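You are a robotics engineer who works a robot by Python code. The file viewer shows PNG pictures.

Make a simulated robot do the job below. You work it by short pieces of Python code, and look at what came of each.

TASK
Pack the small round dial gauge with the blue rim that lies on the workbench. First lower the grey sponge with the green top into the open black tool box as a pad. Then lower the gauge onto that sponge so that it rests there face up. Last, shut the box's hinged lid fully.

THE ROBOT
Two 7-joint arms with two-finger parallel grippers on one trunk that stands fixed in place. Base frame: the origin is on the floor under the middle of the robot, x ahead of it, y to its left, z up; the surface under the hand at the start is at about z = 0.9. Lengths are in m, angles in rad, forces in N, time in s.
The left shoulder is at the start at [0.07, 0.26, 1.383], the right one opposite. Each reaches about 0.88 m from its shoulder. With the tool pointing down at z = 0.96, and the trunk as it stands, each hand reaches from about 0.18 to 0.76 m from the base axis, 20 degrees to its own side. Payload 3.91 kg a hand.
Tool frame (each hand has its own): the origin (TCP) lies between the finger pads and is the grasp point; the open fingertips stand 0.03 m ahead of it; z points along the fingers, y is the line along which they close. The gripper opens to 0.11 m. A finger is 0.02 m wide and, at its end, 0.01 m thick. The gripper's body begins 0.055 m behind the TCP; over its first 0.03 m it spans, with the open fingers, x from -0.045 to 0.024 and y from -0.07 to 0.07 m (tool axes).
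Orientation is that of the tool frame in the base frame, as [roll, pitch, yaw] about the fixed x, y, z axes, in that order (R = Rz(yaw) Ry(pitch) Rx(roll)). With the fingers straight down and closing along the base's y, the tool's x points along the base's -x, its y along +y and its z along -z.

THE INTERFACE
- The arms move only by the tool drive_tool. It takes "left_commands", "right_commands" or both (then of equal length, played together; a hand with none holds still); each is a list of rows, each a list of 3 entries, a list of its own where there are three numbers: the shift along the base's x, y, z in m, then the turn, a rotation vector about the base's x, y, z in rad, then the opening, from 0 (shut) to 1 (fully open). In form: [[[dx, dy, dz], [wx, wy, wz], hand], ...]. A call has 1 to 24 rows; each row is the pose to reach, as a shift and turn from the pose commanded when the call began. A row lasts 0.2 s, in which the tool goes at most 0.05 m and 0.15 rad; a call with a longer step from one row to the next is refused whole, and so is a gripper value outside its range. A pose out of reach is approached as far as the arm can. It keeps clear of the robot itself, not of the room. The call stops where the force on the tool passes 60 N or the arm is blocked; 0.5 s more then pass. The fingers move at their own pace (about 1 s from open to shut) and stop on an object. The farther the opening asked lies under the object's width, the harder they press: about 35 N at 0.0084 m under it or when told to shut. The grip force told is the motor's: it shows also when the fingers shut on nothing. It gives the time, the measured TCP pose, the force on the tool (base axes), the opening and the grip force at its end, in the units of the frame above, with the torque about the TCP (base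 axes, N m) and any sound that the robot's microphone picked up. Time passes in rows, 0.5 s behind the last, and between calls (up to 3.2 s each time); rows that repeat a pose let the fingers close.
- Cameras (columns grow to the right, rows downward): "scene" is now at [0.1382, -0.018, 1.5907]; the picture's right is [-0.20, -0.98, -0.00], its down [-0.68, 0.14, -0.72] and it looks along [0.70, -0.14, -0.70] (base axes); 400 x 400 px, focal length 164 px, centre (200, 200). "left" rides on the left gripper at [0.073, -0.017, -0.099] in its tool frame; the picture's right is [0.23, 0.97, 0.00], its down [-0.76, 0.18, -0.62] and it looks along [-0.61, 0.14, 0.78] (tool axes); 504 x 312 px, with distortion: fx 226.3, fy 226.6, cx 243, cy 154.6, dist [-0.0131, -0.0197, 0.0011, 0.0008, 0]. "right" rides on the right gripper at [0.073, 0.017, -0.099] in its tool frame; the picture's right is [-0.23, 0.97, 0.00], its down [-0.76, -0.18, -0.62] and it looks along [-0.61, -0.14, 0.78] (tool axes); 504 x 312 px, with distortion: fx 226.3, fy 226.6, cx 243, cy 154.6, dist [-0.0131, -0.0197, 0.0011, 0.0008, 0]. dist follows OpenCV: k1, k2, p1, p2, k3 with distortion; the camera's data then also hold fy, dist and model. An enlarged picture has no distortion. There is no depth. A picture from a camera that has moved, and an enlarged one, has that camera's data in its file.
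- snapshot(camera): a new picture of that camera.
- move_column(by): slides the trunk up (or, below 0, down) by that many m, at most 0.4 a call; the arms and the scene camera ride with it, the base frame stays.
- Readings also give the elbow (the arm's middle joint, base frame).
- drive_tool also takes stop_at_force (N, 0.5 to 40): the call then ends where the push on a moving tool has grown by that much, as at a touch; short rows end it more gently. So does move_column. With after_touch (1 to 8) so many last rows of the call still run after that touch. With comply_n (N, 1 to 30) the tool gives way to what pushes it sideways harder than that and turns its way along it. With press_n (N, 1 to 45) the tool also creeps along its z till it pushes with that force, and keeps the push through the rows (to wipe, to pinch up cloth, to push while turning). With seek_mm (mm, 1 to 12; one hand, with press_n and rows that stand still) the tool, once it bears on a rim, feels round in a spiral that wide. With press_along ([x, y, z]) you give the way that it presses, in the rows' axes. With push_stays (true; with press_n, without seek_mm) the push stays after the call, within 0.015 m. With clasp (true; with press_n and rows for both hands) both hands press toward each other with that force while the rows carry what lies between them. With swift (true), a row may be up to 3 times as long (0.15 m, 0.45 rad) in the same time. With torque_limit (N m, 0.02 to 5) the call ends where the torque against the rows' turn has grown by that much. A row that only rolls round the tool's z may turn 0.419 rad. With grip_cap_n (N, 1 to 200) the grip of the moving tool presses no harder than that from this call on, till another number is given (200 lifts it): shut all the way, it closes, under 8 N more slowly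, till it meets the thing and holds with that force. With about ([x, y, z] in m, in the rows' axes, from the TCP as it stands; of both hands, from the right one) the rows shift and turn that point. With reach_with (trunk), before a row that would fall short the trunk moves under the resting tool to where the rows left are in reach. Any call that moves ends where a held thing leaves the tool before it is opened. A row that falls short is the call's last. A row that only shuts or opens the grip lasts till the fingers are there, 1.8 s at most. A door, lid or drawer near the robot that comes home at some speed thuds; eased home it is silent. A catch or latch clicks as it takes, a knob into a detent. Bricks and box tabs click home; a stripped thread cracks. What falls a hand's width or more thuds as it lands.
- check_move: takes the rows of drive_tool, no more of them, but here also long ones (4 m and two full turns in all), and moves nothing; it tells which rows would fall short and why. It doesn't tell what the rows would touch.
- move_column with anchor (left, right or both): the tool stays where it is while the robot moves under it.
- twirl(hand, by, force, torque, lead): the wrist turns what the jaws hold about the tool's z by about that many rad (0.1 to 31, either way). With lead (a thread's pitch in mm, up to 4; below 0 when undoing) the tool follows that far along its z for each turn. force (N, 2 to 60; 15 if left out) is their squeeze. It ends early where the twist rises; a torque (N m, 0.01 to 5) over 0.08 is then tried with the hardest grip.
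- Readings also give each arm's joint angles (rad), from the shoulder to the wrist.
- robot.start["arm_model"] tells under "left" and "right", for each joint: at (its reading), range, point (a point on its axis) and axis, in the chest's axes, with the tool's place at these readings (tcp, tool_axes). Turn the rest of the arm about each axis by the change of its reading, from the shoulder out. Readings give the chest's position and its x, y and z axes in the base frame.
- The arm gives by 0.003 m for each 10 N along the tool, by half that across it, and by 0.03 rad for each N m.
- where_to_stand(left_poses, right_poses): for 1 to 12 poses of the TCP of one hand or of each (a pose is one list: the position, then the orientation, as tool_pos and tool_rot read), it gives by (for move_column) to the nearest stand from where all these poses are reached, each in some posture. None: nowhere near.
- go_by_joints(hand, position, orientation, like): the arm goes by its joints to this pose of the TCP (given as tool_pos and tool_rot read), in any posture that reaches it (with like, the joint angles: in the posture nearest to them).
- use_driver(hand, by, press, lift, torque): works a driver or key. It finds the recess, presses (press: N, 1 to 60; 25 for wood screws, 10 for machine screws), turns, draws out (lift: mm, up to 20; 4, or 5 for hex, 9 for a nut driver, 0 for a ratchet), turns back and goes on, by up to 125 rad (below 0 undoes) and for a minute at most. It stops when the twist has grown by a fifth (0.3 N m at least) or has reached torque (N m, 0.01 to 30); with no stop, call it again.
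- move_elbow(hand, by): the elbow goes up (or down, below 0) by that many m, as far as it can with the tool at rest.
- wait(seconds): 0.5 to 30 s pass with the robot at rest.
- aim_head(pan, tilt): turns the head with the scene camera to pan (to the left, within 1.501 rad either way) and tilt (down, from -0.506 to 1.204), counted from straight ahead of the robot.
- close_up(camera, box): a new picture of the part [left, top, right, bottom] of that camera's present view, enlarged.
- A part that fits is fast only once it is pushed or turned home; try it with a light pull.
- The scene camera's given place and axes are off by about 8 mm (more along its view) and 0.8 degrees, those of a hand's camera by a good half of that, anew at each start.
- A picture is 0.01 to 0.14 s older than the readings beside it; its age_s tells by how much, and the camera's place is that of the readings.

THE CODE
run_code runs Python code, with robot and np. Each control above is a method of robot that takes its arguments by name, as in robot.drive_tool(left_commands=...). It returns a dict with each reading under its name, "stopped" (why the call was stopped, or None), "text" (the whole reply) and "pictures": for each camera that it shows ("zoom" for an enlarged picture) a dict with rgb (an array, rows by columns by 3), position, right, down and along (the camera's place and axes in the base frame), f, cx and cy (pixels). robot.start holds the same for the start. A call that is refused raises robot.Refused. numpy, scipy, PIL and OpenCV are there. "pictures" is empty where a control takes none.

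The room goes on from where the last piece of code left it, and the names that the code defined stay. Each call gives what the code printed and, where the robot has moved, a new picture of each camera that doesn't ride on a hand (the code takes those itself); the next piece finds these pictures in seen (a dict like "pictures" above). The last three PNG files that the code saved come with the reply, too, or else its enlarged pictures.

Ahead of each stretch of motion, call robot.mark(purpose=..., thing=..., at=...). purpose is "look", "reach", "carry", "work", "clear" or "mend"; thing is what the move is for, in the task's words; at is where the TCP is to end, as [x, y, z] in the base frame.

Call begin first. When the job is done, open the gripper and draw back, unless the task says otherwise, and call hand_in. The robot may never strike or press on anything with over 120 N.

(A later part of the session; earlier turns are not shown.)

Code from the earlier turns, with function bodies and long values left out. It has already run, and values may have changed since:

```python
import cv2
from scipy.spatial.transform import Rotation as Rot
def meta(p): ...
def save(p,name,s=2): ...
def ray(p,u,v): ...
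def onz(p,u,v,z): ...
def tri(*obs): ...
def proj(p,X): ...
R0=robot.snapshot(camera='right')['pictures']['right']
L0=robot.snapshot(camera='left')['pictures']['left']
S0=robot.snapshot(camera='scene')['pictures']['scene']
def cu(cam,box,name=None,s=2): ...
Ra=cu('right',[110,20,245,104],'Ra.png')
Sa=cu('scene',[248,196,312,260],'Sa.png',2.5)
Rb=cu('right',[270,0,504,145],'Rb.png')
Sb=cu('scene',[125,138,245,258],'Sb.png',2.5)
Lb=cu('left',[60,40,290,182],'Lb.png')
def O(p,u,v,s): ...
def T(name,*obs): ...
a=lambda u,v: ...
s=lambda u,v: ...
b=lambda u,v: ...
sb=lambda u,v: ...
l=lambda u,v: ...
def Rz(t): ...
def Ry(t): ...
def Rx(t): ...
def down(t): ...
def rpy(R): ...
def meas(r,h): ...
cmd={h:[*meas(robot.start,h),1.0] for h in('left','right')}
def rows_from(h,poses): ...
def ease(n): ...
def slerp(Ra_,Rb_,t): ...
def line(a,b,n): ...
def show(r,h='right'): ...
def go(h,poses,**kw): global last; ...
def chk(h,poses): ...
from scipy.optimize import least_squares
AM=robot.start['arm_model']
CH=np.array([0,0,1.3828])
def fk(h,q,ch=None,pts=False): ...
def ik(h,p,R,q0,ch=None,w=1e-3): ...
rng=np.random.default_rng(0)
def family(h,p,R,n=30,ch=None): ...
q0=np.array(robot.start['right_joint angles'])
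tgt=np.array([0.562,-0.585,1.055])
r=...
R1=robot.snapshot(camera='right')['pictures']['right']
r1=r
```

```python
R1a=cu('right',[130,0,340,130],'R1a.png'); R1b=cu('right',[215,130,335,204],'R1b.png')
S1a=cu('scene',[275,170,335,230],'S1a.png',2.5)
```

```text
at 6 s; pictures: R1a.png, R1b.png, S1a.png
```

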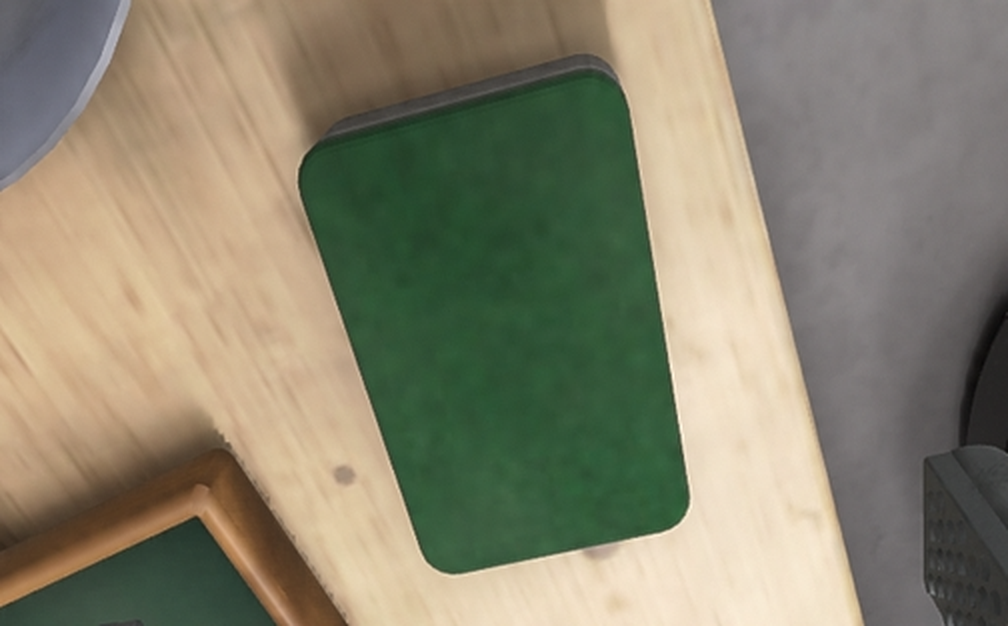

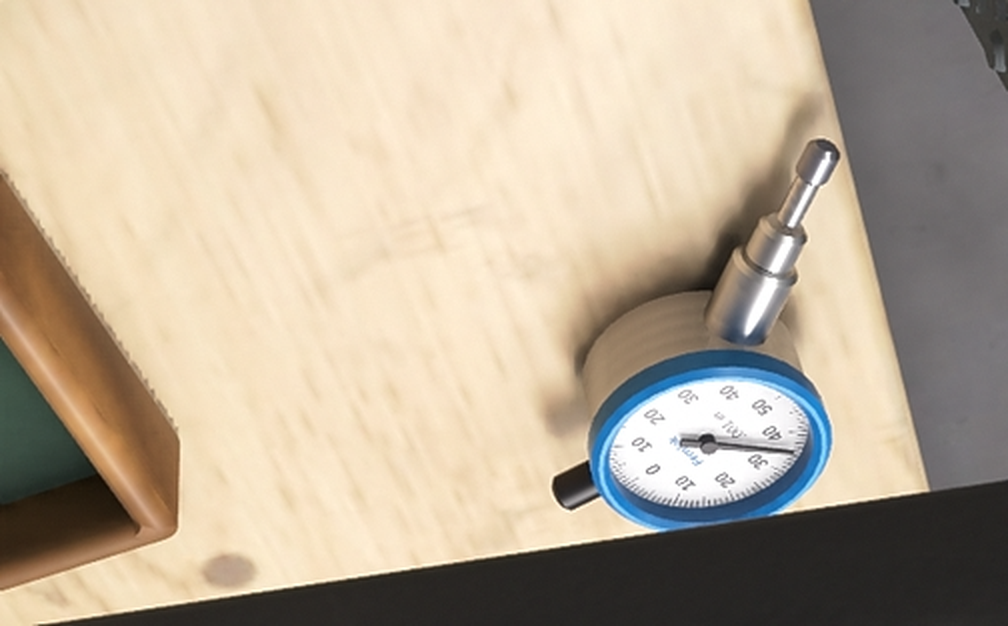

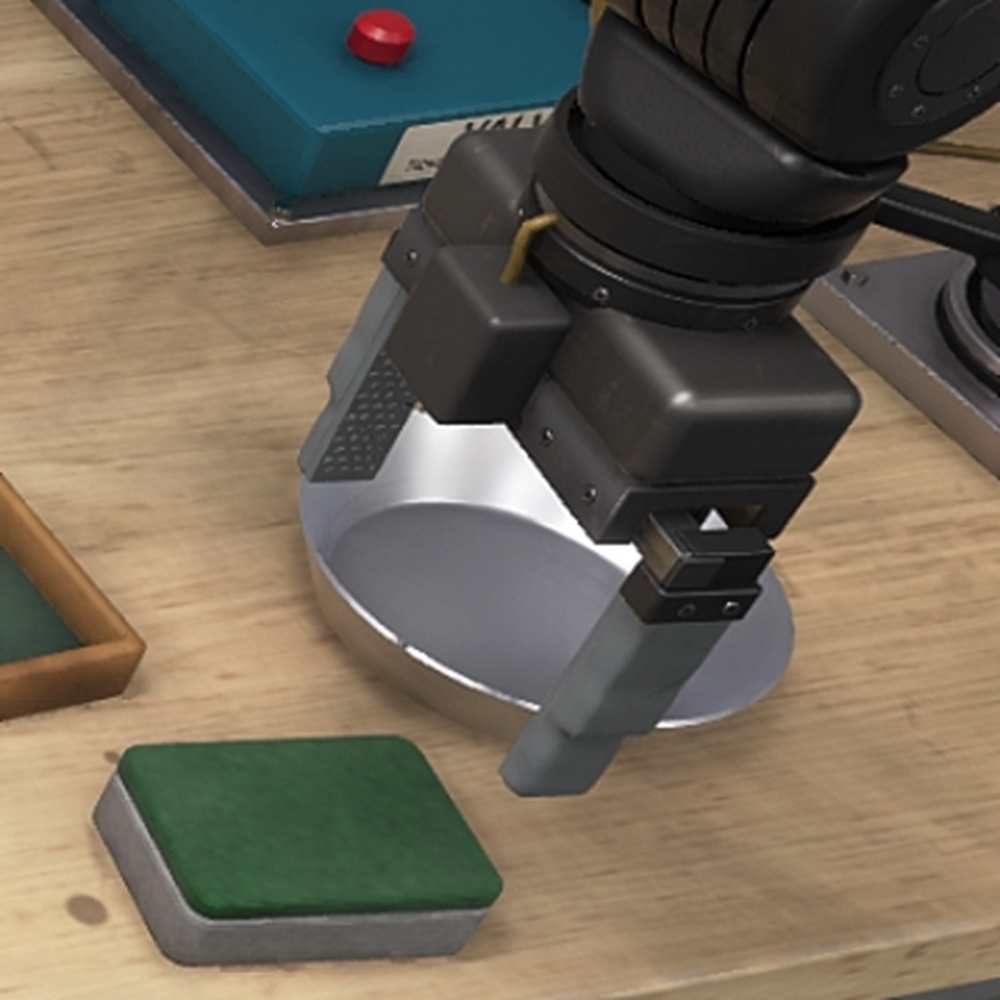

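```python
ERR={c:np.zeros(6) for c in('scene','left','right')}
def cor(p,c,e=None):
    e=ERR[c] if e is None else e
    M=np.array([p['right'],p['down'],p['along']]).T
    M2=M@cv2.Rodrigues(np.array(e[3:]))[0]
    q={k:v for k,v in p.items()}; q['position']=p['position']+M@e[:3]; q['right'],q['down'],q['along']=M2.T; return q
OBS={}; KNOWN={}; TABLE=set()
def ob(n,c,p,u,v,s,sig=1.0): OBS.setdefault(n,[]).append((c,p,u/s,v/s,sig))
for n,A_,S_ in[('knot',(484,360),(503,447)),('knot2',(440,531),(527,303)),('hub',(796,218),(205,535)),('tip',(633,142),(381,612)),('knot3',(935,474),(2,344)),('clamp',(846,293),(136,481))]:
    ob(n,'right',Ra,*A_,2); ob(n,'scene',Sa,*S_,2.5)
ob('knot2','right',R1a,344,475,2); ob('hub','right',R1b,708,444,2,1.5); ob('tip','right',R1b,818,162,2,1.5); ob('knot3','right',R1b,229,570,2,1.5); ob('clamp','right',R1b,562,493,2,3)
TABLE|={'knot','knot2','knot3'}
for n,B_,S_,L_ in[('floorBL',(620,333),(212,713),(800,456)),('fspot',(423,332),(424,718),(628,385)),('fspot2',(123,420),(743,647),None),('latchRl',(290,134),(724,787),(333,164)),('latchRr',(197,157),(810,773),(234,141))]:
    ob(n,'right',Rb,*B_,2); ob(n,'scene',Sb,*S_,2.5)
    if L_: ob(n,'left',Lb,*L_,2)
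ob('knot4','left',Lb,68,105,2); ob('knot4','right',R0,492,99,2,.7); TABLE.add('knot4')
ob('knot5','left',Lb,133,53,2); ob('knot5','right',R0,520,56,2,.7); ob('knot5','scene',Sb,965,841,2.5); TABLE.add('knot5')
ob('knot6','left',Lb,36,448,2); ob('knot6','right',R0,480,287,2,.7); ob('knot6','scene',Sb,964,463,2.5); TABLE.add('knot6')
ob('knot3','left',Lb,19,211,2); ob('hub','left',L0,80,100,2,.7)
p1,Rr1=meas(r1,'right')
for n,loc,uv in[('fa',(0.0085,0.055,0.03),(648,191)),('fb',(-0.0085,0.055,0.03),(650,243)),('fc',(0.0085,-0.055,0.03),(315,259)),('fd',(-0.0085,-0.055,0.03),(335,298))]:
    KNOWN[n]=(p1+Rr1@np.array(loc),0.001); ob(n,'right',R1,*uv,2); print(n,proj(R1,KNOWN[n][0])*2,uv)
ob('fc','scene',S1a,373,479,2.5); ob('fd','scene',S1a,315,478,2.5)
def bundle(verbose=True,zprior=(0.9,0.01)):
    names=list(OBS); cams=list(ERR)
    X0=[KNOWN[n][0] if n in KNOWN else tri(*[(cor(p,c),u,v) for c,p,u,v,s in OBS[n]])[0] for n in names]
    sg={'scene':np.r_[.005,.005,.008,[.008]*3],'left':np.r_[.003,.003,.004,[.005]*3],'right':np.r_[.003,.003,.004,[.005]*3]}
    def f(x,rep=False):
        E={c:x[6*i:6*i+6] for i,c in enumerate(cams)}; zt=x[18]; X=x[19:].reshape(-1,3)
        res=[E[c]/sg[c] for c in cams]+[[(zt-zprior[0])/zprior[1]]]
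        for n,P in zip(names,X):
            rr=[(proj(cor(p,c,E[c]),P)-(u,v))/s for c,p,u,v,s in OBS[n]]; res+=rr
            if n in KNOWN: res.append((P-KNOWN[n][0])/KNOWN[n][1])
            if n in TABLE: res.append([(P[2]-zt)/0.0003])
            if rep: print(n,P,np.round([np.linalg.norm(a) for a in rr],1))
        return np.concatenate(res)
    s=least_squares(f,np.r_[np.concatenate([ERR[c] for c in cams]),0.9,np.ravel(X0)],loss='soft_l1',f_scale=2,x_scale=0.001)
    for i,c in enumerate(cams): ERR[c]=s.x[6*i:6*i+6]
    f(s.x,verbose); print(ERR,'table',s.x[18]); return dict(zip(names,s.x[19:].reshape(-1,3)))
PT=bundle()
```

```text
fa [660.0261 179.9195] (648, 191)
fb [660.0266 229.5569] (650, 243)
fc [318.8783 253.1008] (315, 259)
fd [340.549  293.1662] (335, 298)
knot [ 0.5674 -0.5256  0.8999] [0.1 0.2]
knot2 [ 0.6221 -0.5677  0.8999] [0.5 0.1 0.4]
hub [ 0.5436 -0.4016  0.9195] [0.1 0.1 0.2 0.2]
tip [ 0.5125 -0.4476  0.9086] [0.1 0.4 0.4]
knot3 [ 0.6433 -0.381   0.8999] [0.6 0.6 0.3 0. ]
clamp [ 0.5712 -0.393   0.9136] [0.3 0.2 0.8]
floorBL [0.7058 0.1317 0.9115] [0.1 0.2 0.1]
fspot [0.6779 0.0027 0.9058] [0.8 0.8 0.2]
fspot2 [ 0.6942 -0.2056  0.905 ] [0.2 0.3]
latchRl [ 0.513  -0.1399  1.0235] [0.2 0.2 0.3]
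latchRr [ 0.5123 -0.184   1.0238] [0.1 0.4 0.2]
knot4 [ 0.5677 -0.3365  0.8999] [0.1 0.2]
knot5 [ 0.5291 -0.2944  0.8999] [0.1 0.5 0.4]
knot6 [ 0.8366 -0.4165  0.8999] [0.4 0.4 0.2]
fa [ 0.5065 -0.5851  1.0255] [0.1]
fb [ 0.5091 -0.5674  1.026 ] [0.8]
fc [ 0.6153 -0.6022  1.0249] [0.3 0.3]
fd [ 0.6185 -0.5854  1.0251] [0.6 0.8]
{'scene': array([-0.0013,  0.0007,  0.0044, -0.0002, -0.0009,  0.0093]), 'left': array([ 0.0005, -0.003 , -0.0007,  0.0028,  0.0007, -0.0003]), 'right': array([ 0.0023, -0.0025, -0.0033, -0.0032,  0.0026, -0.0019])} table 0.8999195613789172
at 6 s; pictures: none, as the robot has not moved
```

```python
def C(c,p,s): 
    q=cor(p,c); return lambda u,v:(q,u/s,v/s)
a=C('right',Ra,2); s=C('scene',Sa,2.5); a1=C('right',R1a,2); b1=C('right',R1b,2)
P=[T('fl',a(400,323),s(612,440),a1(682,520)),T('fr',a(134,341),s(888,430),a1(616,86)),T('br',a(196,520),s(803,286),a1(305,160)),T('bl',a(445,503),s(540,297),a1(435,569))]
print(np.mean(P,0))
for z in(0.93,0.934):
    E=[onz(*a1(u,v),z) for u,v in[(303,200),(420,545),(631,115),(689,490),(465,573),(665,532),(335,146),(585,79)]]
    print(z,np.array(E)); d=E[1]-E[0]+E[3]-E[2]; d/=np.linalg.norm(d); n=np.array([d[1],-d[0],0])
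    print('ang',np.degrees(np.arctan2(d[1],d[0])),'w',(E[0]+E[1]-E[2]-E[3])@n/2,'l',(E[4]+E[5]-E[6]-E[7])@d/2,'c',n*np.mean([e@n for e in E[:4]])+d*np.mean([e@d for e in E[4:]]))
for f_,pts in[(a,[(731,212),(795,149),(861,220),(800,288)]),(b1,[(590,460),(832,435),(735,367),(690,532)])]:
    E=np.array([onz(*f_(u,v),0.921) for u,v in pts]); print(E, np.linalg.norm(E[:,:2]-PT['hub'][:2],axis=1))
d=PT['tip']-PT['hub']; print(np.degrees(np.arctan2(d[1],d[0])), np.linalg.norm(d[:2]))
b=C('right',Rb,2); sb=C('scene',Sb,2.5); l=C('left',Lb,2)
T('box FR',b(72,195),sb(920,745),l(100,122))
T('box BL',b(768,408),sb(150,580),l(815,570))
T('box BR',b(100,532),sb(815,487))
for u,v in[(145,885),(500,822),(905,752),(922,730),(822,495),(795,484),(165,573),(146,590),(124,865)]: print(onz(*sb(u,v),1.023))
```

```text
fl [ 0.5435 -0.538   0.9293] [0.0011 0.0009 0.0004]
fr [ 0.5287 -0.6261  0.9297] [0.0006 0.0005 0.0003]
br [ 0.5879 -0.6372  0.9306] [0.001  0.0001 0.0009]
bl [ 0.6026 -0.5488  0.9302] [0.0007 0.0006 0.0002]
[ 0.5657 -0.5875  0.93  ]
0.93 [[ 0.591  -0.6313  0.93  ]
 [ 0.603  -0.5559  0.93  ]
 [ 0.5276 -0.6211  0.93  ]
 [ 0.5397 -0.5454  0.93  ]
 [ 0.5963 -0.545   0.93  ]
 [ 0.5481 -0.5373  0.93  ]
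 [ 0.5808 -0.6371  0.93  ]
 [ 0.5334 -0.6296  0.93  ]]
ang 80.9183063368001 w 0.06421137485216603 l 0.09340774241939372 c [ 0.5655 -0.5874  0.    ]
0.934 [[ 0.5899 -0.6318  0.934 ]
 [ 0.6017 -0.5577  0.934 ]
 [ 0.5276 -0.6217  0.934 ]
 [ 0.5395 -0.5474  0.934 ]
 [ 0.5951 -0.547   0.934 ]
 [ 0.5478 -0.5395  0.934 ]
 [ 0.5799 -0.6375  0.934 ]
 [ 0.5334 -0.6301  0.934 ]]
ang 80.91830633680004 w 0.06306966222317467 l 0.09174690274088936 c [ 0.5649 -0.5886  0.    ]
[[ 0.5369 -0.4211  0.921 ]
 [ 0.5239 -0.3956  0.921 ]
 [ 0.5486 -0.3809  0.921 ]
 [ 0.5642 -0.4063  0.921 ]] [0.0207 0.0207 0.0212 0.0211]
[[ 0.5639 -0.407   0.921 ]
 [ 0.5231 -0.3972  0.921 ]
 [ 0.5351 -0.4197  0.921 ]
 [ 0.552  -0.3818  0.921 ]] [0.021  0.021  0.02   0.0214]
-124.13567892985442 0.05557160672665851
box FR [ 0.5169 -0.2441  1.0224] [0.0018 0.0007 0.0012]
box BL [0.717  0.1437 1.0221] [0.0014 0.0014 0.002 ]
box BR [ 0.71   -0.2474  1.0261] [0.0017 0.0017]
[0.5168 0.1367 1.023 ]
[ 0.5162 -0.0297  1.023 ]
[ 0.5144 -0.2344  1.023 ]
[ 0.5256 -0.2476  1.023 ]
[ 0.7034 -0.2511  1.023 ]
[ 0.7162 -0.2381  1.023 ]
[0.7205 0.1341 1.023 ]
[0.7092 0.1441 1.023 ]
[0.5298 0.1468 1.023 ]
at 6 s; pictures: none, as the robot has not moved
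```

```python
SP=np.array([0.5656,-0.5875,0.937])
robot.mark(purpose='reach',thing='grey sponge with the green top',at=SP.tolist())
r=go('right',line(cmd['right'],(SP,down(81),0.8),7))
if r['stopped'] is None:
    r=go('right',[(SP,down(81),0.0)],grip_cap_n=10)
R2=robot.snapshot(camera='right')['pictures']['right']; save(R2,'R2.png'); r2=r
```

```text
stopped: None
clock: 7.9
right_tool_pos: [0.5677, -0.5876, 0.938]
right_tool_rot: [-3.138, 0.001, -1.726]
right_force: [-0.6, 0.1, 0.8]
right_ft_torque: [-0.01, 0.0, 0.0]
right_grip_width: 0.0871
right_grasp_force: 0.0
right_joint angles: [1.323, 0.691, -2.059, 0.536, -1.031, 0.426, 0.169]
right_elbow: [0.3652, -0.4803, 1.2925]
right joints allow a turn about the tool's z of: [2.967, -3.491]
trunk travel left (down, up): [-0.893, 0.047]
chest position: [-0.0003, -0.0002, 1.3828]
stopped: None
clock: 11.5
right_tool_pos: [0.5676, -0.588, 0.9383]
right_tool_rot: [-3.14, 0.003, -1.726]
right_force: [0.8, -0.3, 1.1]
right_mean force: [-0.1, -0.05, 0.17]
right_ft_torque: [0.0, 0.01, 0.03]
right_grip_width: 0.0483
right_grasp_force: 6.6
right_joint angles: [1.321, 0.684, -2.066, 0.518, -1.033, 0.442, 0.164]
right_elbow: [0.3684, -0.478, 1.2948]
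right joints allow a turn about the tool's z of: [2.967, -3.491]
trunk travel left (down, up): [-0.893, 0.047]
chest position: [-0.0007, -0.0004, 1.3828]
at 12 s; pictures: scene, R2.png
```

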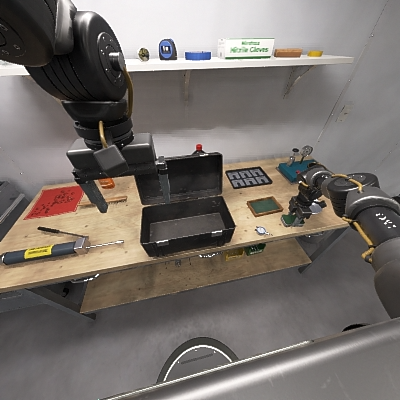

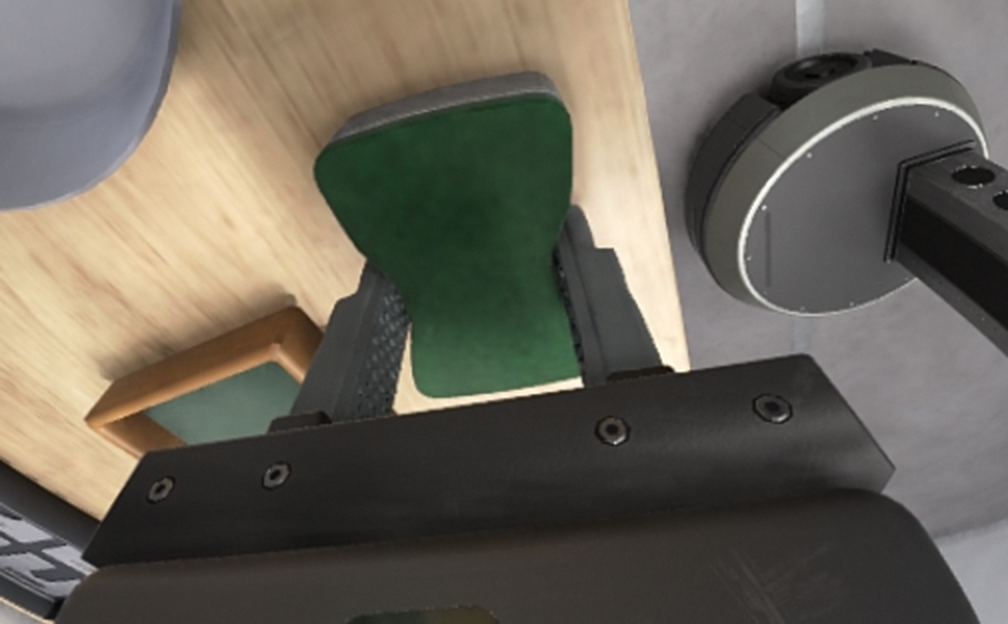

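```python
from scipy.interpolate import CubicSpline, PchipInterpolator
def spline(wps,n):
    P=np.array([w[0] for w in wps],float)
    rv=np.array([Rot.from_matrix(w[1]@wps[0][1].T).as_rotvec() for w in wps])
    d=np.r_[0,np.cumsum(np.maximum(np.linalg.norm(np.diff(P,axis=0),axis=1),np.linalg.norm(np.diff(rv,axis=0),axis=1)/3))]
    cs=PchipInterpolator(d,P); cr=PchipInterpolator(d,rv); cg=PchipInterpolator(d,[w[2] for w in wps])
    return [(cs(t*d[-1]),Rot.from_rotvec(cr(t*d[-1])).as_matrix()@wps[0][1],float(np.clip(cg(t*d[-1]),0,1))) for t in ease(n)]
def steps(h,poses):
    ps=[cmd[h]]+list(poses)
    return max(np.linalg.norm(np.array(a[0])-b[0]) for a,b in zip(ps,ps[1:])),max(Rot.from_matrix(a[1]@b[1].T).magnitude() for a,b in zip(ps,ps[1:]))
BX=np.array([0.615,-0.06,0.9425])
path=spline([cmd['right'],([0.566,-0.58,0.995],down(81),0),([0.582,-0.47,1.08],down(84),0),([0.603,-0.31,1.10],down(88),0),([0.613,-0.15,1.09],down(90),0),([0.615,-0.068,1.035],down(90),0),([0.615,-0.06,0.96],down(90),0)],22)
print(steps('right',path)); c=robot.check_move(right_commands=rows_from('right',path)); print(c['text'])
if 'fall short' not in c['text'] or 'no row' in c['text']:
    robot.mark(purpose='carry',thing='grey sponge with the green top',at=BX.tolist())
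    r=go('right',path)
    R3=robot.snapshot(camera='right')['pictures']['right']; save(R3,'R3.png'); r3=r
    S3=cu('scene',[125,138,245,258],'S3.png',2.5)
```

```text
(np.float64(0.04286334010323932), 0.019203466402235542)
every row is in reach
stopped: None
clock: 16.4
right_tool_pos: [0.6152, -0.0625, 0.9593]
right_tool_rot: [-3.141, 0.0, -1.574]
right_force: [0.3, 0.2, -0.1]
right_ft_torque: [-0.03, 0.02, -0.02]
right_grip_width: 0.0459
right_grasp_force: 5.9
right_joint angles: [1.442, -0.113, -2.117, 0.787, -1.089, 0.267, 1.005]
right_elbow: [0.4369, -0.1913, 1.3216]
right joints allow a turn about the tool's z of: [2.443, -4.363]
trunk travel left (down, up): [-0.893, 0.047]
chest position: [-0.0006, -0.0004, 1.3833]
at 16 s; pictures: scene, R3.png, S3.png
```

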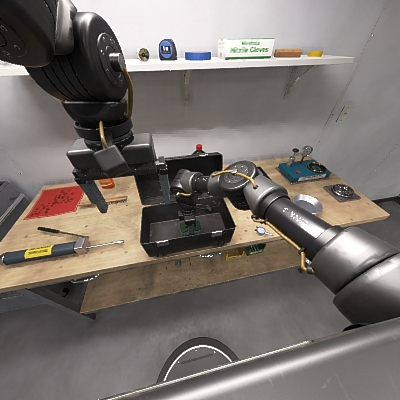

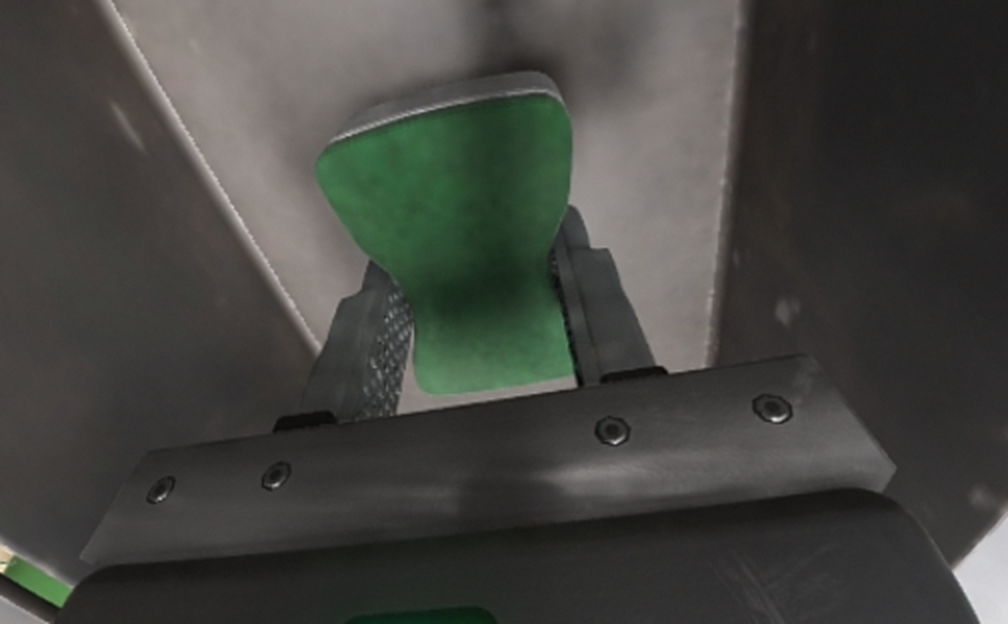

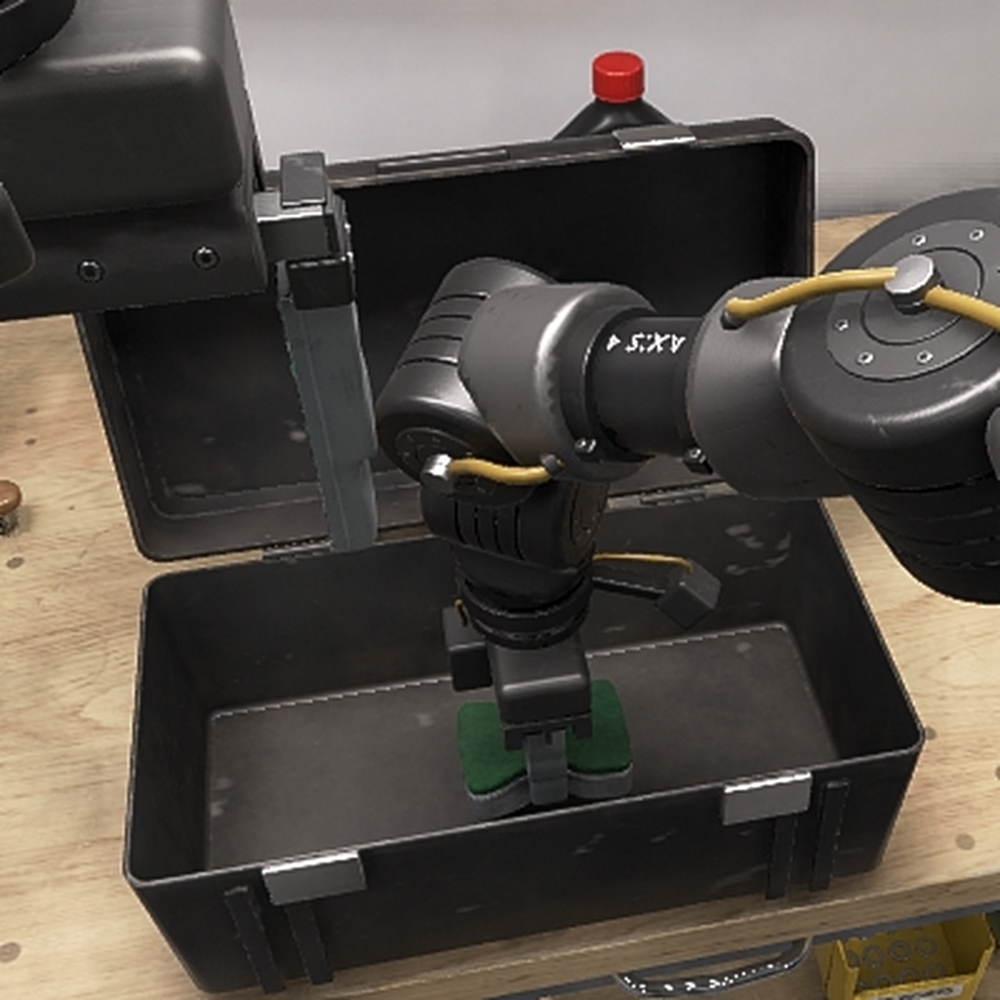

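```python
r=go('right',line(cmd['right'],([0.615,-0.06,0.9405],down(90),0),5),stop_at_force=3)
R4=robot.snapshot(camera='right')['pictures']['right']; save(R4,'R4.png')
S4=cu('scene',[170,205,215,250],'S4.png',2)
```

```text
stopped: None
clock: 17.8
right_tool_pos: [0.6155, -0.0597, 0.9426]
right_tool_rot: [-3.139, 0.0, -1.576]
right_force: [0.1, -0.3, 1.4]
right_ft_torque: [0.02, 0.04, -0.01]
right_grip_width: 0.0459
right_grasp_force: 5.9
right_joint angles: [1.403, -0.136, -2.142, 0.721, -1.066, 0.279, 0.983]
right_elbow: [0.4349, -0.1827, 1.3049]
right joints allow a turn about the tool's z of: [2.618, -4.363]
trunk travel left (down, up): [-0.893, 0.047]
chest position: [-0.0008, -0.0001, 1.3833]
at 18 s; pictures: scene, R4.png, S4.png
```

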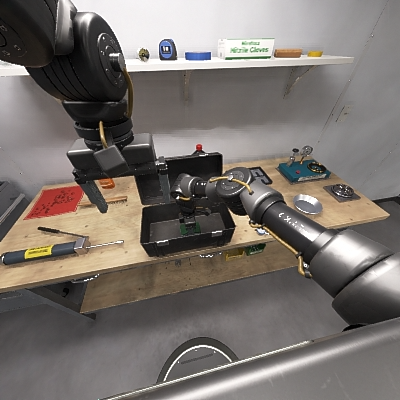

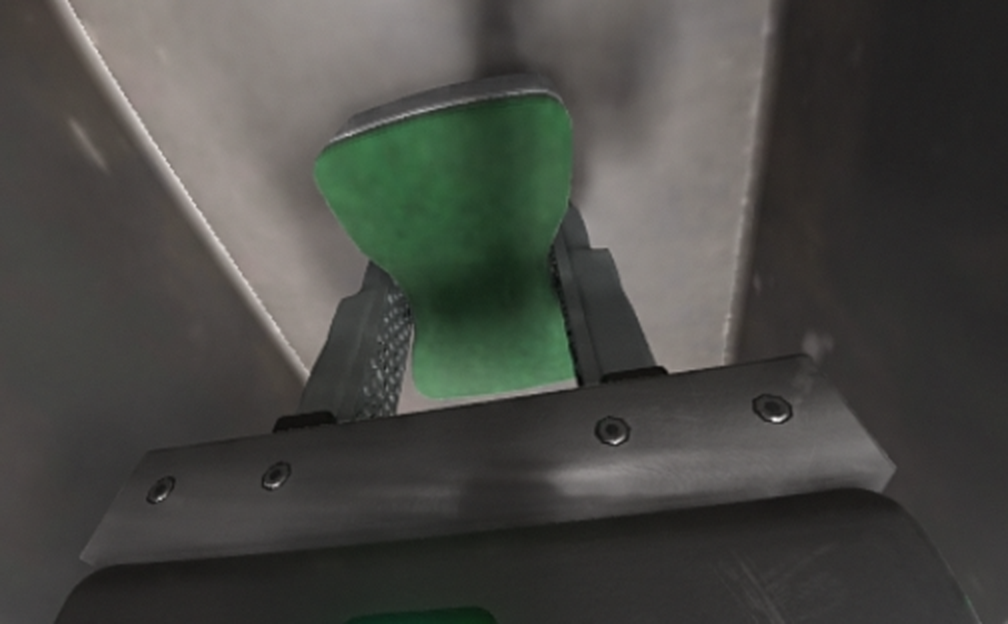

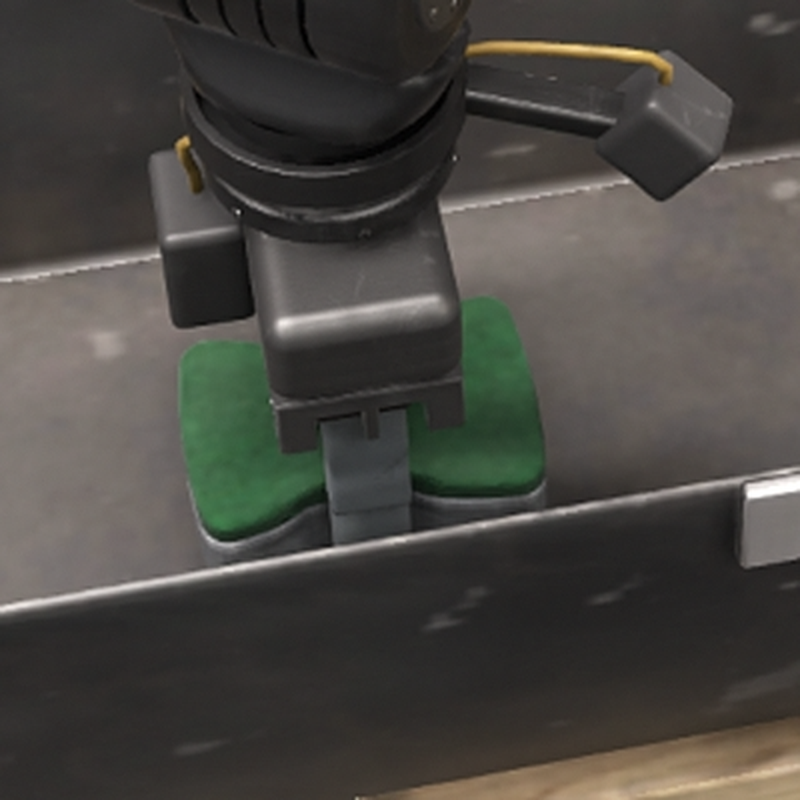

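```python
robot.mark(purpose='clear',thing='grey sponge with the green top',at=[0.615,-0.06,0.9405])
r=go('right',[(cmd['right'][0],down(90),0.72)])
G=np.array([0.5436,-0.4016,0.9335])
path=spline([cmd['right'],([0.615,-0.06,0.985],down(90),.72),([0.613,-0.08,1.045],down(90),.72),([0.603,-0.17,1.09],down(85),.7),([0.575,-0.30,1.09],down(70),.66),([0.548,-0.385,1.05],down(58),.62),([G[0],G[1],0.98],down(56),.62)],17)
print(steps('right',path)); c=robot.check_move(right_commands=rows_from('right',path)); print(c['text'])
if c['text'].startswith('every') and r['right_grip_width']>0.072:
    robot.mark(purpose='reach',thing='dial gauge with the blue rim',at=G.tolist())
    r=go('right',path); r5=r
    R5=robot.snapshot(camera='right')['pictures']['right']; save(R5,'R5.png')
    R5a=cu('right',[150,30,340,148],'R5a.png')
    S5=cu('scene',[160,195,220,255],'S5.png',2.5)
```

```text
stopped: None
clock: 18.8
right_tool_pos: [0.6165, -0.0597, 0.9408]
right_tool_rot: [3.142, 0.0, -1.572]
right_force: [0.2, 0.4, 0.6]
right_mean force: [-0.19, -0.02, 0.53]
right_ft_torque: [0.0, 0.03, -0.04]
right_grip_width: 0.0788
right_grasp_force: 0.0
right_joint angles: [1.401, -0.138, -2.145, 0.716, -1.066, 0.283, 0.979]
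right_elbow: [0.4335, -0.1839, 1.3074]
right joints allow a turn about the tool's z of: [2.618, -4.363]
trunk travel left (down, up): [-0.893, 0.047]
chest position: [-0.0007, -0.0002, 1.3832]
(np.float64(0.04167222070575317), 0.09201968784214269)
every row is in reach
stopped: None
clock: 22.8
right_tool_pos: [0.5441, -0.399, 0.9817]
right_tool_rot: [3.138, 0.003, -2.165]
right_force: [-0.5, -0.4, 0.5]
right_ft_torque: [0.01, 0.01, 0.03]
right_grip_width: 0.0698
right_grasp_force: 0.1
right_joint angles: [1.545, 0.756, -2.073, 1.44, -1.051, 0.051, 1.297]
right_elbow: [0.3605, -0.5001, 1.3629]
right joints allow a turn about the tool's z of: [1.745, -4.363]
trunk travel left (down, up): [-0.893, 0.047]
chest position: [0.0002, 0.0007, 1.385]
at 23 s; pictures: scene, R5.png, R5a.png, S5.png
```

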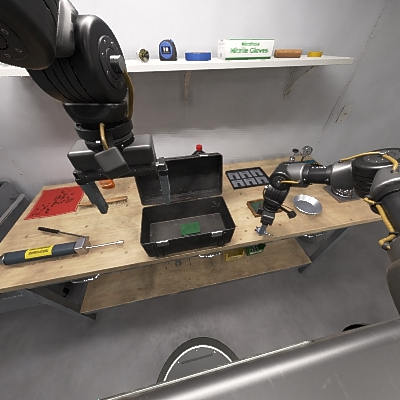

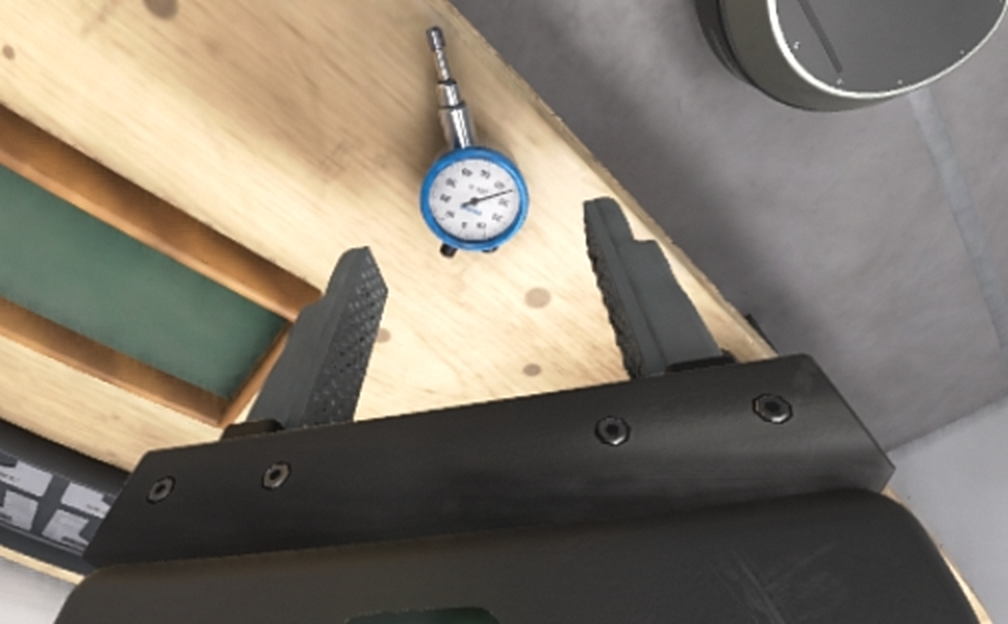

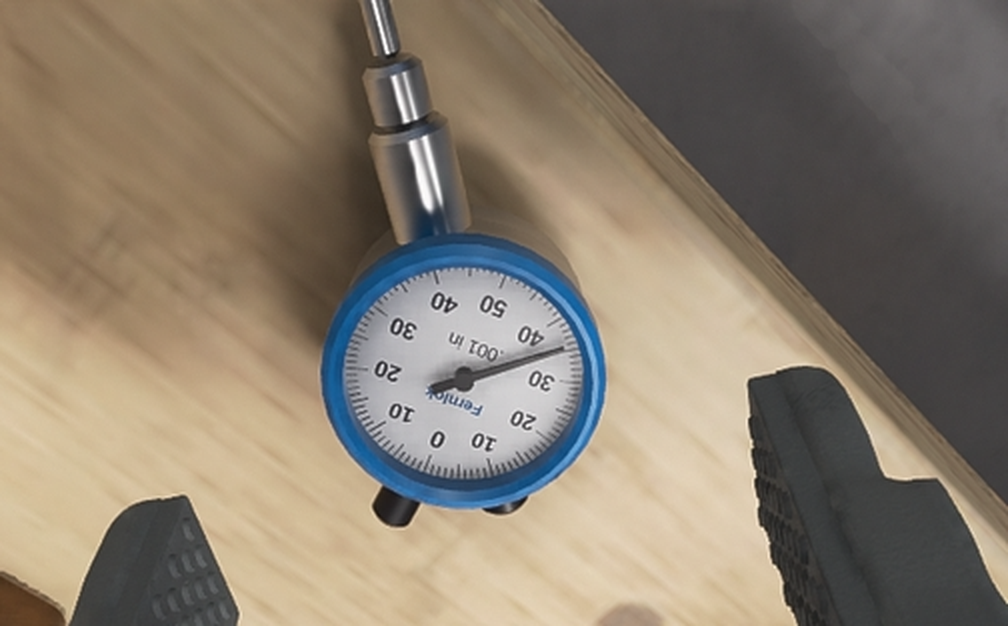

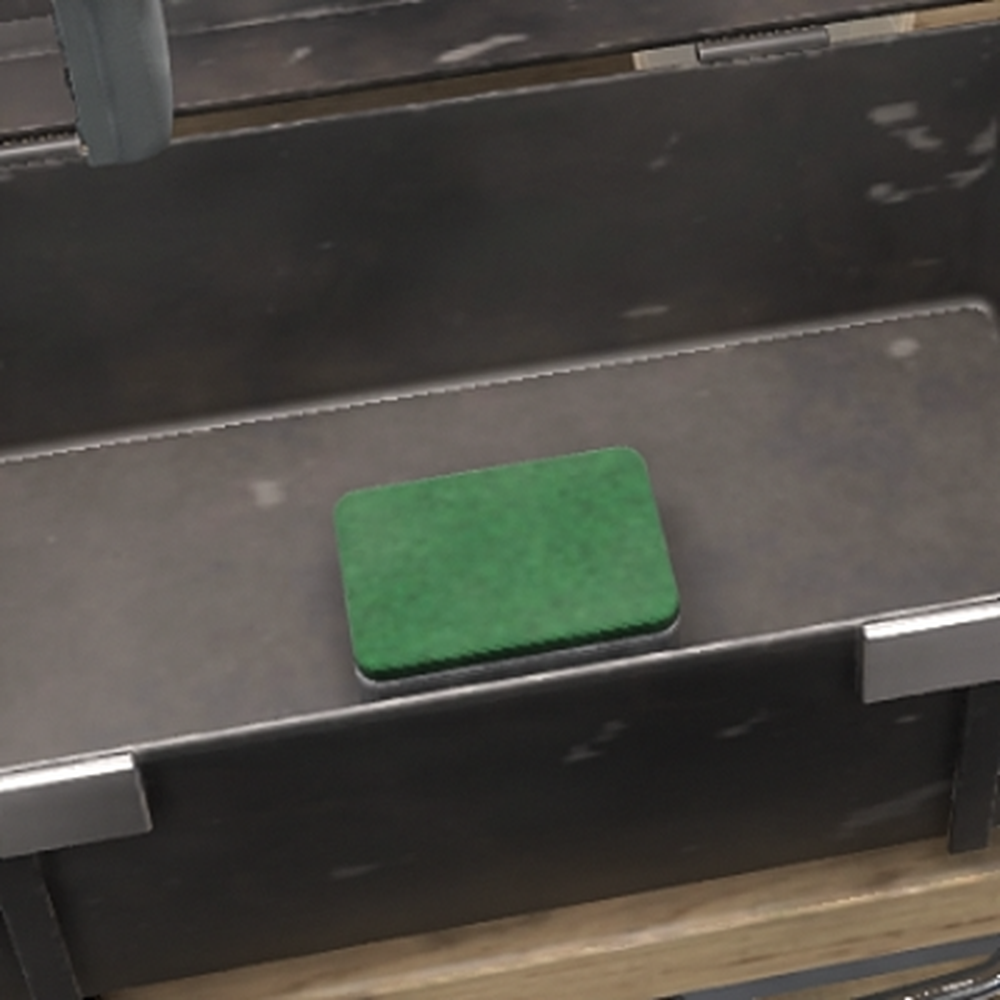

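```python
g5=C('right',R5a,2); f5=C('right',R5,2); s5=C('scene',S5,2.5)
print(onz(*g5(464,379),0.9195), onz(*f5(434,39),0.9086))
for n,uv in[('knot4',(538,297)),('knot5',(532,370)),('knot2',(9,52))]: print(n,onz(*f5(*uv),0.9),PT[n])
E=np.array([onz(*s5(u,v),0.934) for u,v in[(339,497),(638,451),(674,607),(360,666)]]); print(E,E.mean(0))
print(onz(*s5(268,493),0.905),onz(*s5(903,347),0.905))
```

```text
[ 0.541  -0.4012  0.9195] [ 0.5108 -0.447   0.9086]
knot4 [ 0.5646 -0.3372  0.9   ] [ 0.5677 -0.3365  0.8999]
knot5 [ 0.603  -0.3009  0.9   ] [ 0.5291 -0.2944  0.8999]
knot2 [ 0.6187 -0.5646  0.9   ] [ 0.6221 -0.5677  0.8999]
[[ 0.6496 -0.0184  0.934 ]
 [ 0.6478 -0.1089  0.934 ]
 [ 0.5903 -0.1079  0.934 ]
 [ 0.5893 -0.0171  0.934 ]] [ 0.6192 -0.063   0.934 ]
[0.6782 0.003  0.905 ] [ 0.6941 -0.2059  0.905 ]
at 23 s; pictures: none, as the robot has not moved
```

```python
G=np.array([0.542,-0.4014,0.9335])
robot.mark(purpose='reach',thing='dial gauge with the blue rim',at=G.tolist())
r=go('right',line(cmd['right'],(G,down(56),0.62),5))
if r['stopped'] is None:
    r=go('right',[(G,down(56),0.0)],grip_cap_n=18); r6=r
R6=robot.snapshot(camera='right')['pictures']['right']; save(R6,'R6.png')
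S6=cu('scene',[242,210,282,250],'S6.png',2)
```

```text
stopped: None
clock: 24.2
right_tool_pos: [0.541, -0.4015, 0.9329]
right_tool_rot: [3.136, 0.002, -2.165]
right_force: [-0.2, -0.6, 0.0]
right_ft_torque: [-0.01, 0.0, 0.01]
right_grip_width: 0.0698
right_grasp_force: 0.1
right_joint angles: [1.438, 0.721, -2.073, 1.344, -0.972, 0.033, 1.253]
right_elbow: [0.3646, -0.4873, 1.3306]
right joints allow a turn about the tool's z of: [1.92, -4.363]
trunk travel left (down, up): [-0.893, 0.047]
chest position: [0.0004, 0.0004, 1.385]
stopped: None
clock: 26.1
right_tool_pos: [0.5411, -0.4019, 0.9333]
right_tool_rot: [3.138, 0.003, -2.165]
right_force: [-1.7, 0.0, 1.0]
right_mean force: [-0.11, -0.08, 0.34]
right_ft_torque: [0.06, 0.08, 0.0]
right_grip_width: 0.0412
right_grasp_force: 15.5
right_joint angles: [1.438, 0.723, -2.072, 1.344, -0.972, 0.031, 1.251]
right_elbow: [0.368, -0.4884, 1.3307]
right joints allow a turn about the tool's z of: [1.92, -4.363]
trunk travel left (down, up): [-0.893, 0.047]
chest position: [0.0002, 0.0003, 1.3849]
at 26 s; pictures: scene, R6.png, S6.png
```

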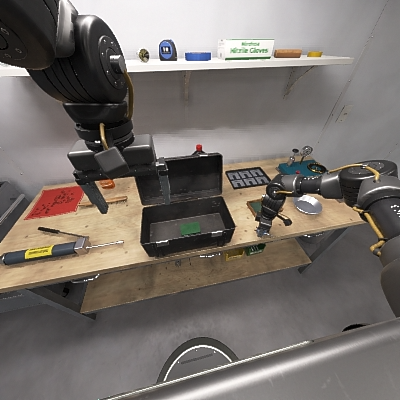

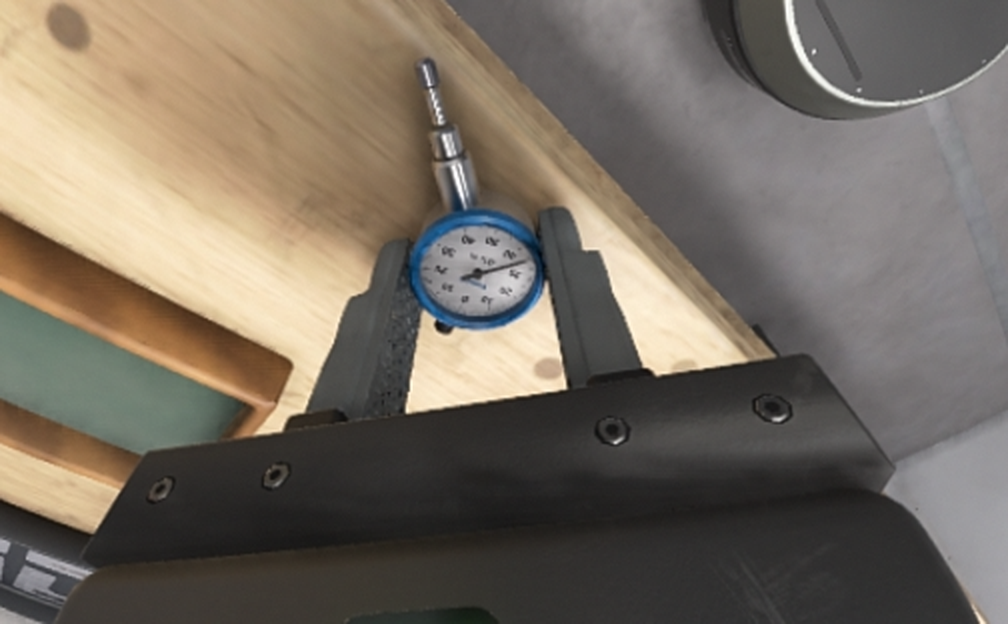

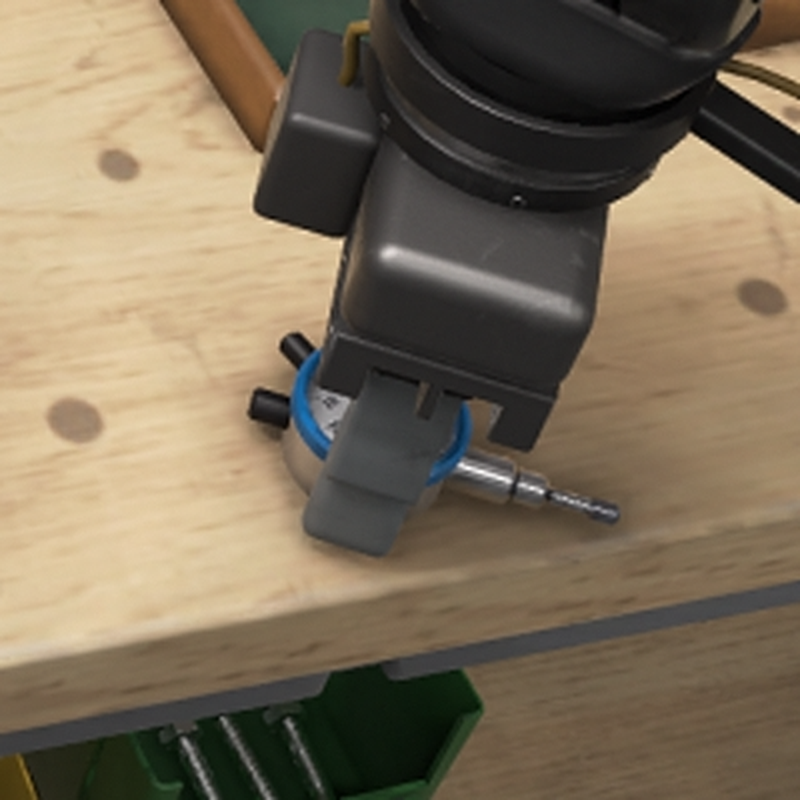

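```python
GP=np.array([0.6175,-0.054,0.967])
path=spline([cmd['right'],([0.543,-0.40,0.985],down(56),0),([0.556,-0.365,1.06],down(62),0),([0.583,-0.275,1.10],down(74),0),([0.608,-0.15,1.095],down(86),0),([0.617,-0.065,1.05],down(90),0),([GP[0],GP[1],0.985],down(90),0)],18)
print(steps('right',path)); c=robot.check_move(right_commands=rows_from('right',path)); print(c['text'])
if c['text'].startswith('every'):
    robot.mark(purpose='carry',thing='dial gauge with the blue rim',at=GP.tolist())
    r=go('right',path); r7=r
    R7=robot.snapshot(camera='right')['pictures']['right']; save(R7,'R7.png')
    S7=cu('scene',[166,198,216,248],'S7.png',2)
```

```text
(np.float64(0.040521878147034764), 0.08296038293821534)
every row is in reach
stopped: None
clock: 30.2
right_tool_pos: [0.6183, -0.0547, 0.9869]
right_tool_rot: [-3.141, 0.002, -1.575]
right_force: [0.1, 0.4, -1.7]
right_ft_torque: [0.0, -0.01, 0.0]
right_grip_width: 0.0412
right_grasp_force: 15.9
right_joint angles: [1.501, -0.115, -2.133, 0.838, -1.096, 0.304, 1.049]
right_elbow: [0.4411, -0.1942, 1.3397]
right joints allow a turn about the tool's z of: [2.443, -4.363]
trunk travel left (down, up): [-0.893, 0.047]
chest position: [0.0006, -0.0, 1.3847]
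at 30 s; pictures: scene, R7.png, S7.png
```

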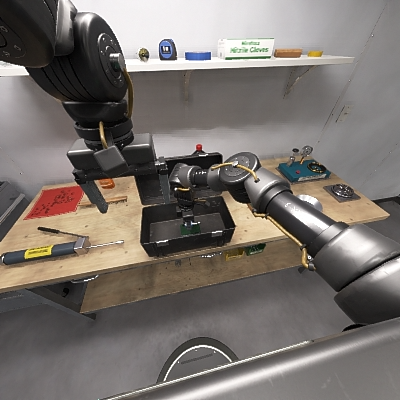

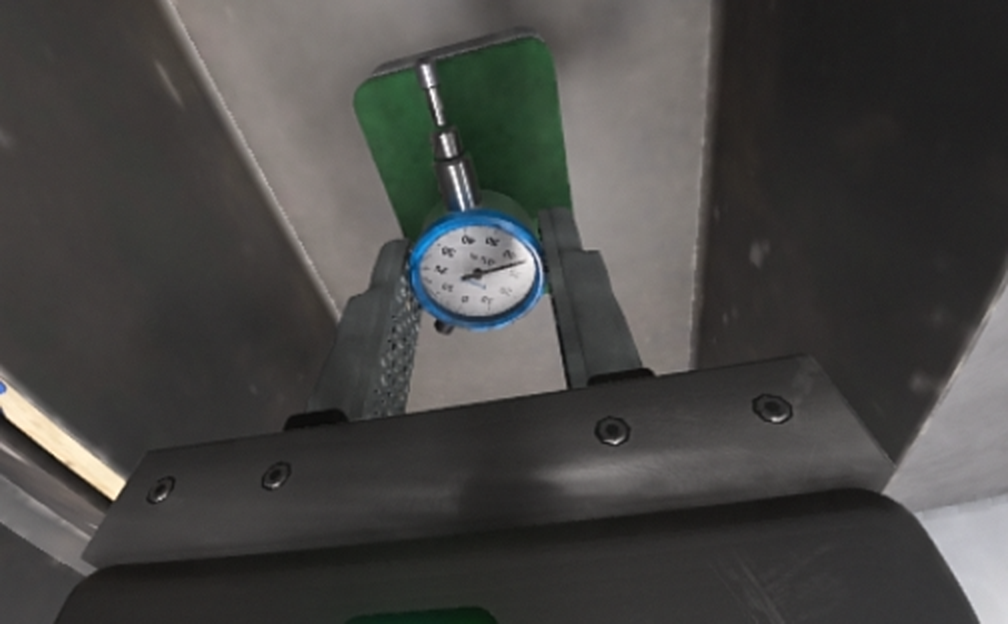

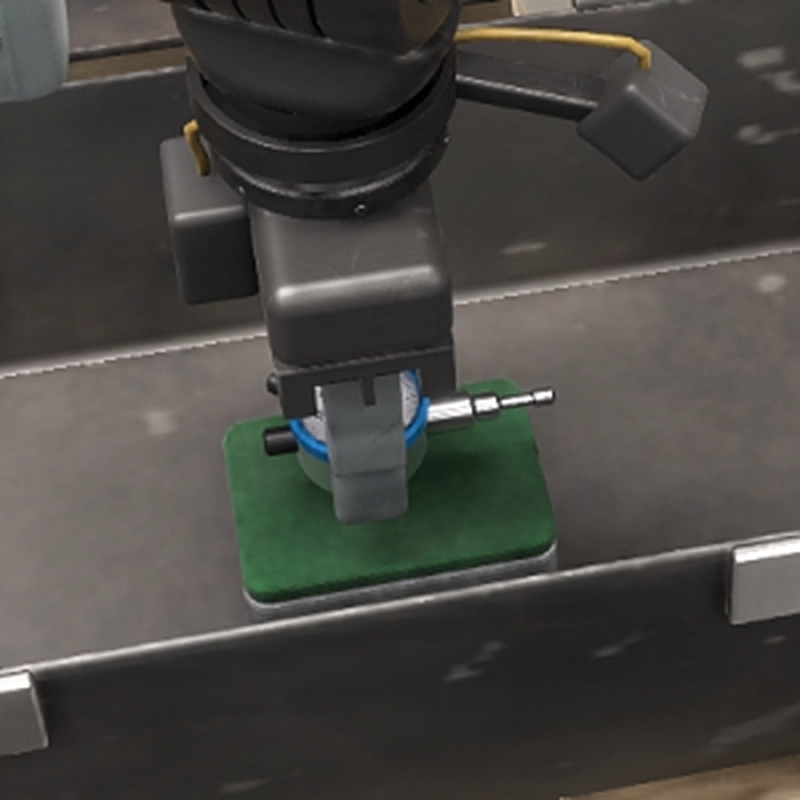

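```python
f7=C('right',R7,2)
E=np.array([onz(*f7(u,v),0.934) for u,v in[(357,91),(543,41),(400,228),(568,200)]]); print(E)
r=go('right',line(cmd['right'],([0.617,-0.054,0.965],down(90),0),6),stop_at_force=3)
R8=robot.snapshot(camera='right')['pictures']['right']; save(R8,'R8.png')
S8=cu('scene',[170,205,212,247],'S8.png',2)
```

```text
[[ 0.6441 -0.106   0.934 ]
 [ 0.5861 -0.1063  0.934 ]
 [ 0.6473 -0.0579  0.934 ]
 [ 0.585  -0.0548  0.934 ]]
stopped: stopped in row 6 (right hand): the force on the tool changed by as much as was asked; the commanded pose now lies on the row's line, as far along as the tool got
clock: 32.1
right_tool_pos: [0.6171, -0.0537, 0.967]
right_tool_rot: [-3.141, 0.002, -1.575]
right_force: [0.9, -0.2, 1.1]
right_ft_torque: [0.03, -0.01, 0.0]
right_grip_width: 0.0412
right_grasp_force: 15.4
right_joint angles: [1.468, -0.131, -2.149, 0.794, -1.079, 0.304, 1.035]
right_elbow: [0.4384, -0.1862, 1.3287]
right joints allow a turn about the tool's z of: [2.443, -4.363]
trunk travel left (down, up): [-0.894, 0.046]
chest position: [0.0007, 0.0001, 1.3847]
stopped in row 6 (right hand): the force on the tool changed by as much as was asked; the commanded pose now lies on the row's line, as far along as the tool got
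at 32 s; pictures: scene, R8.png, S8.png
```

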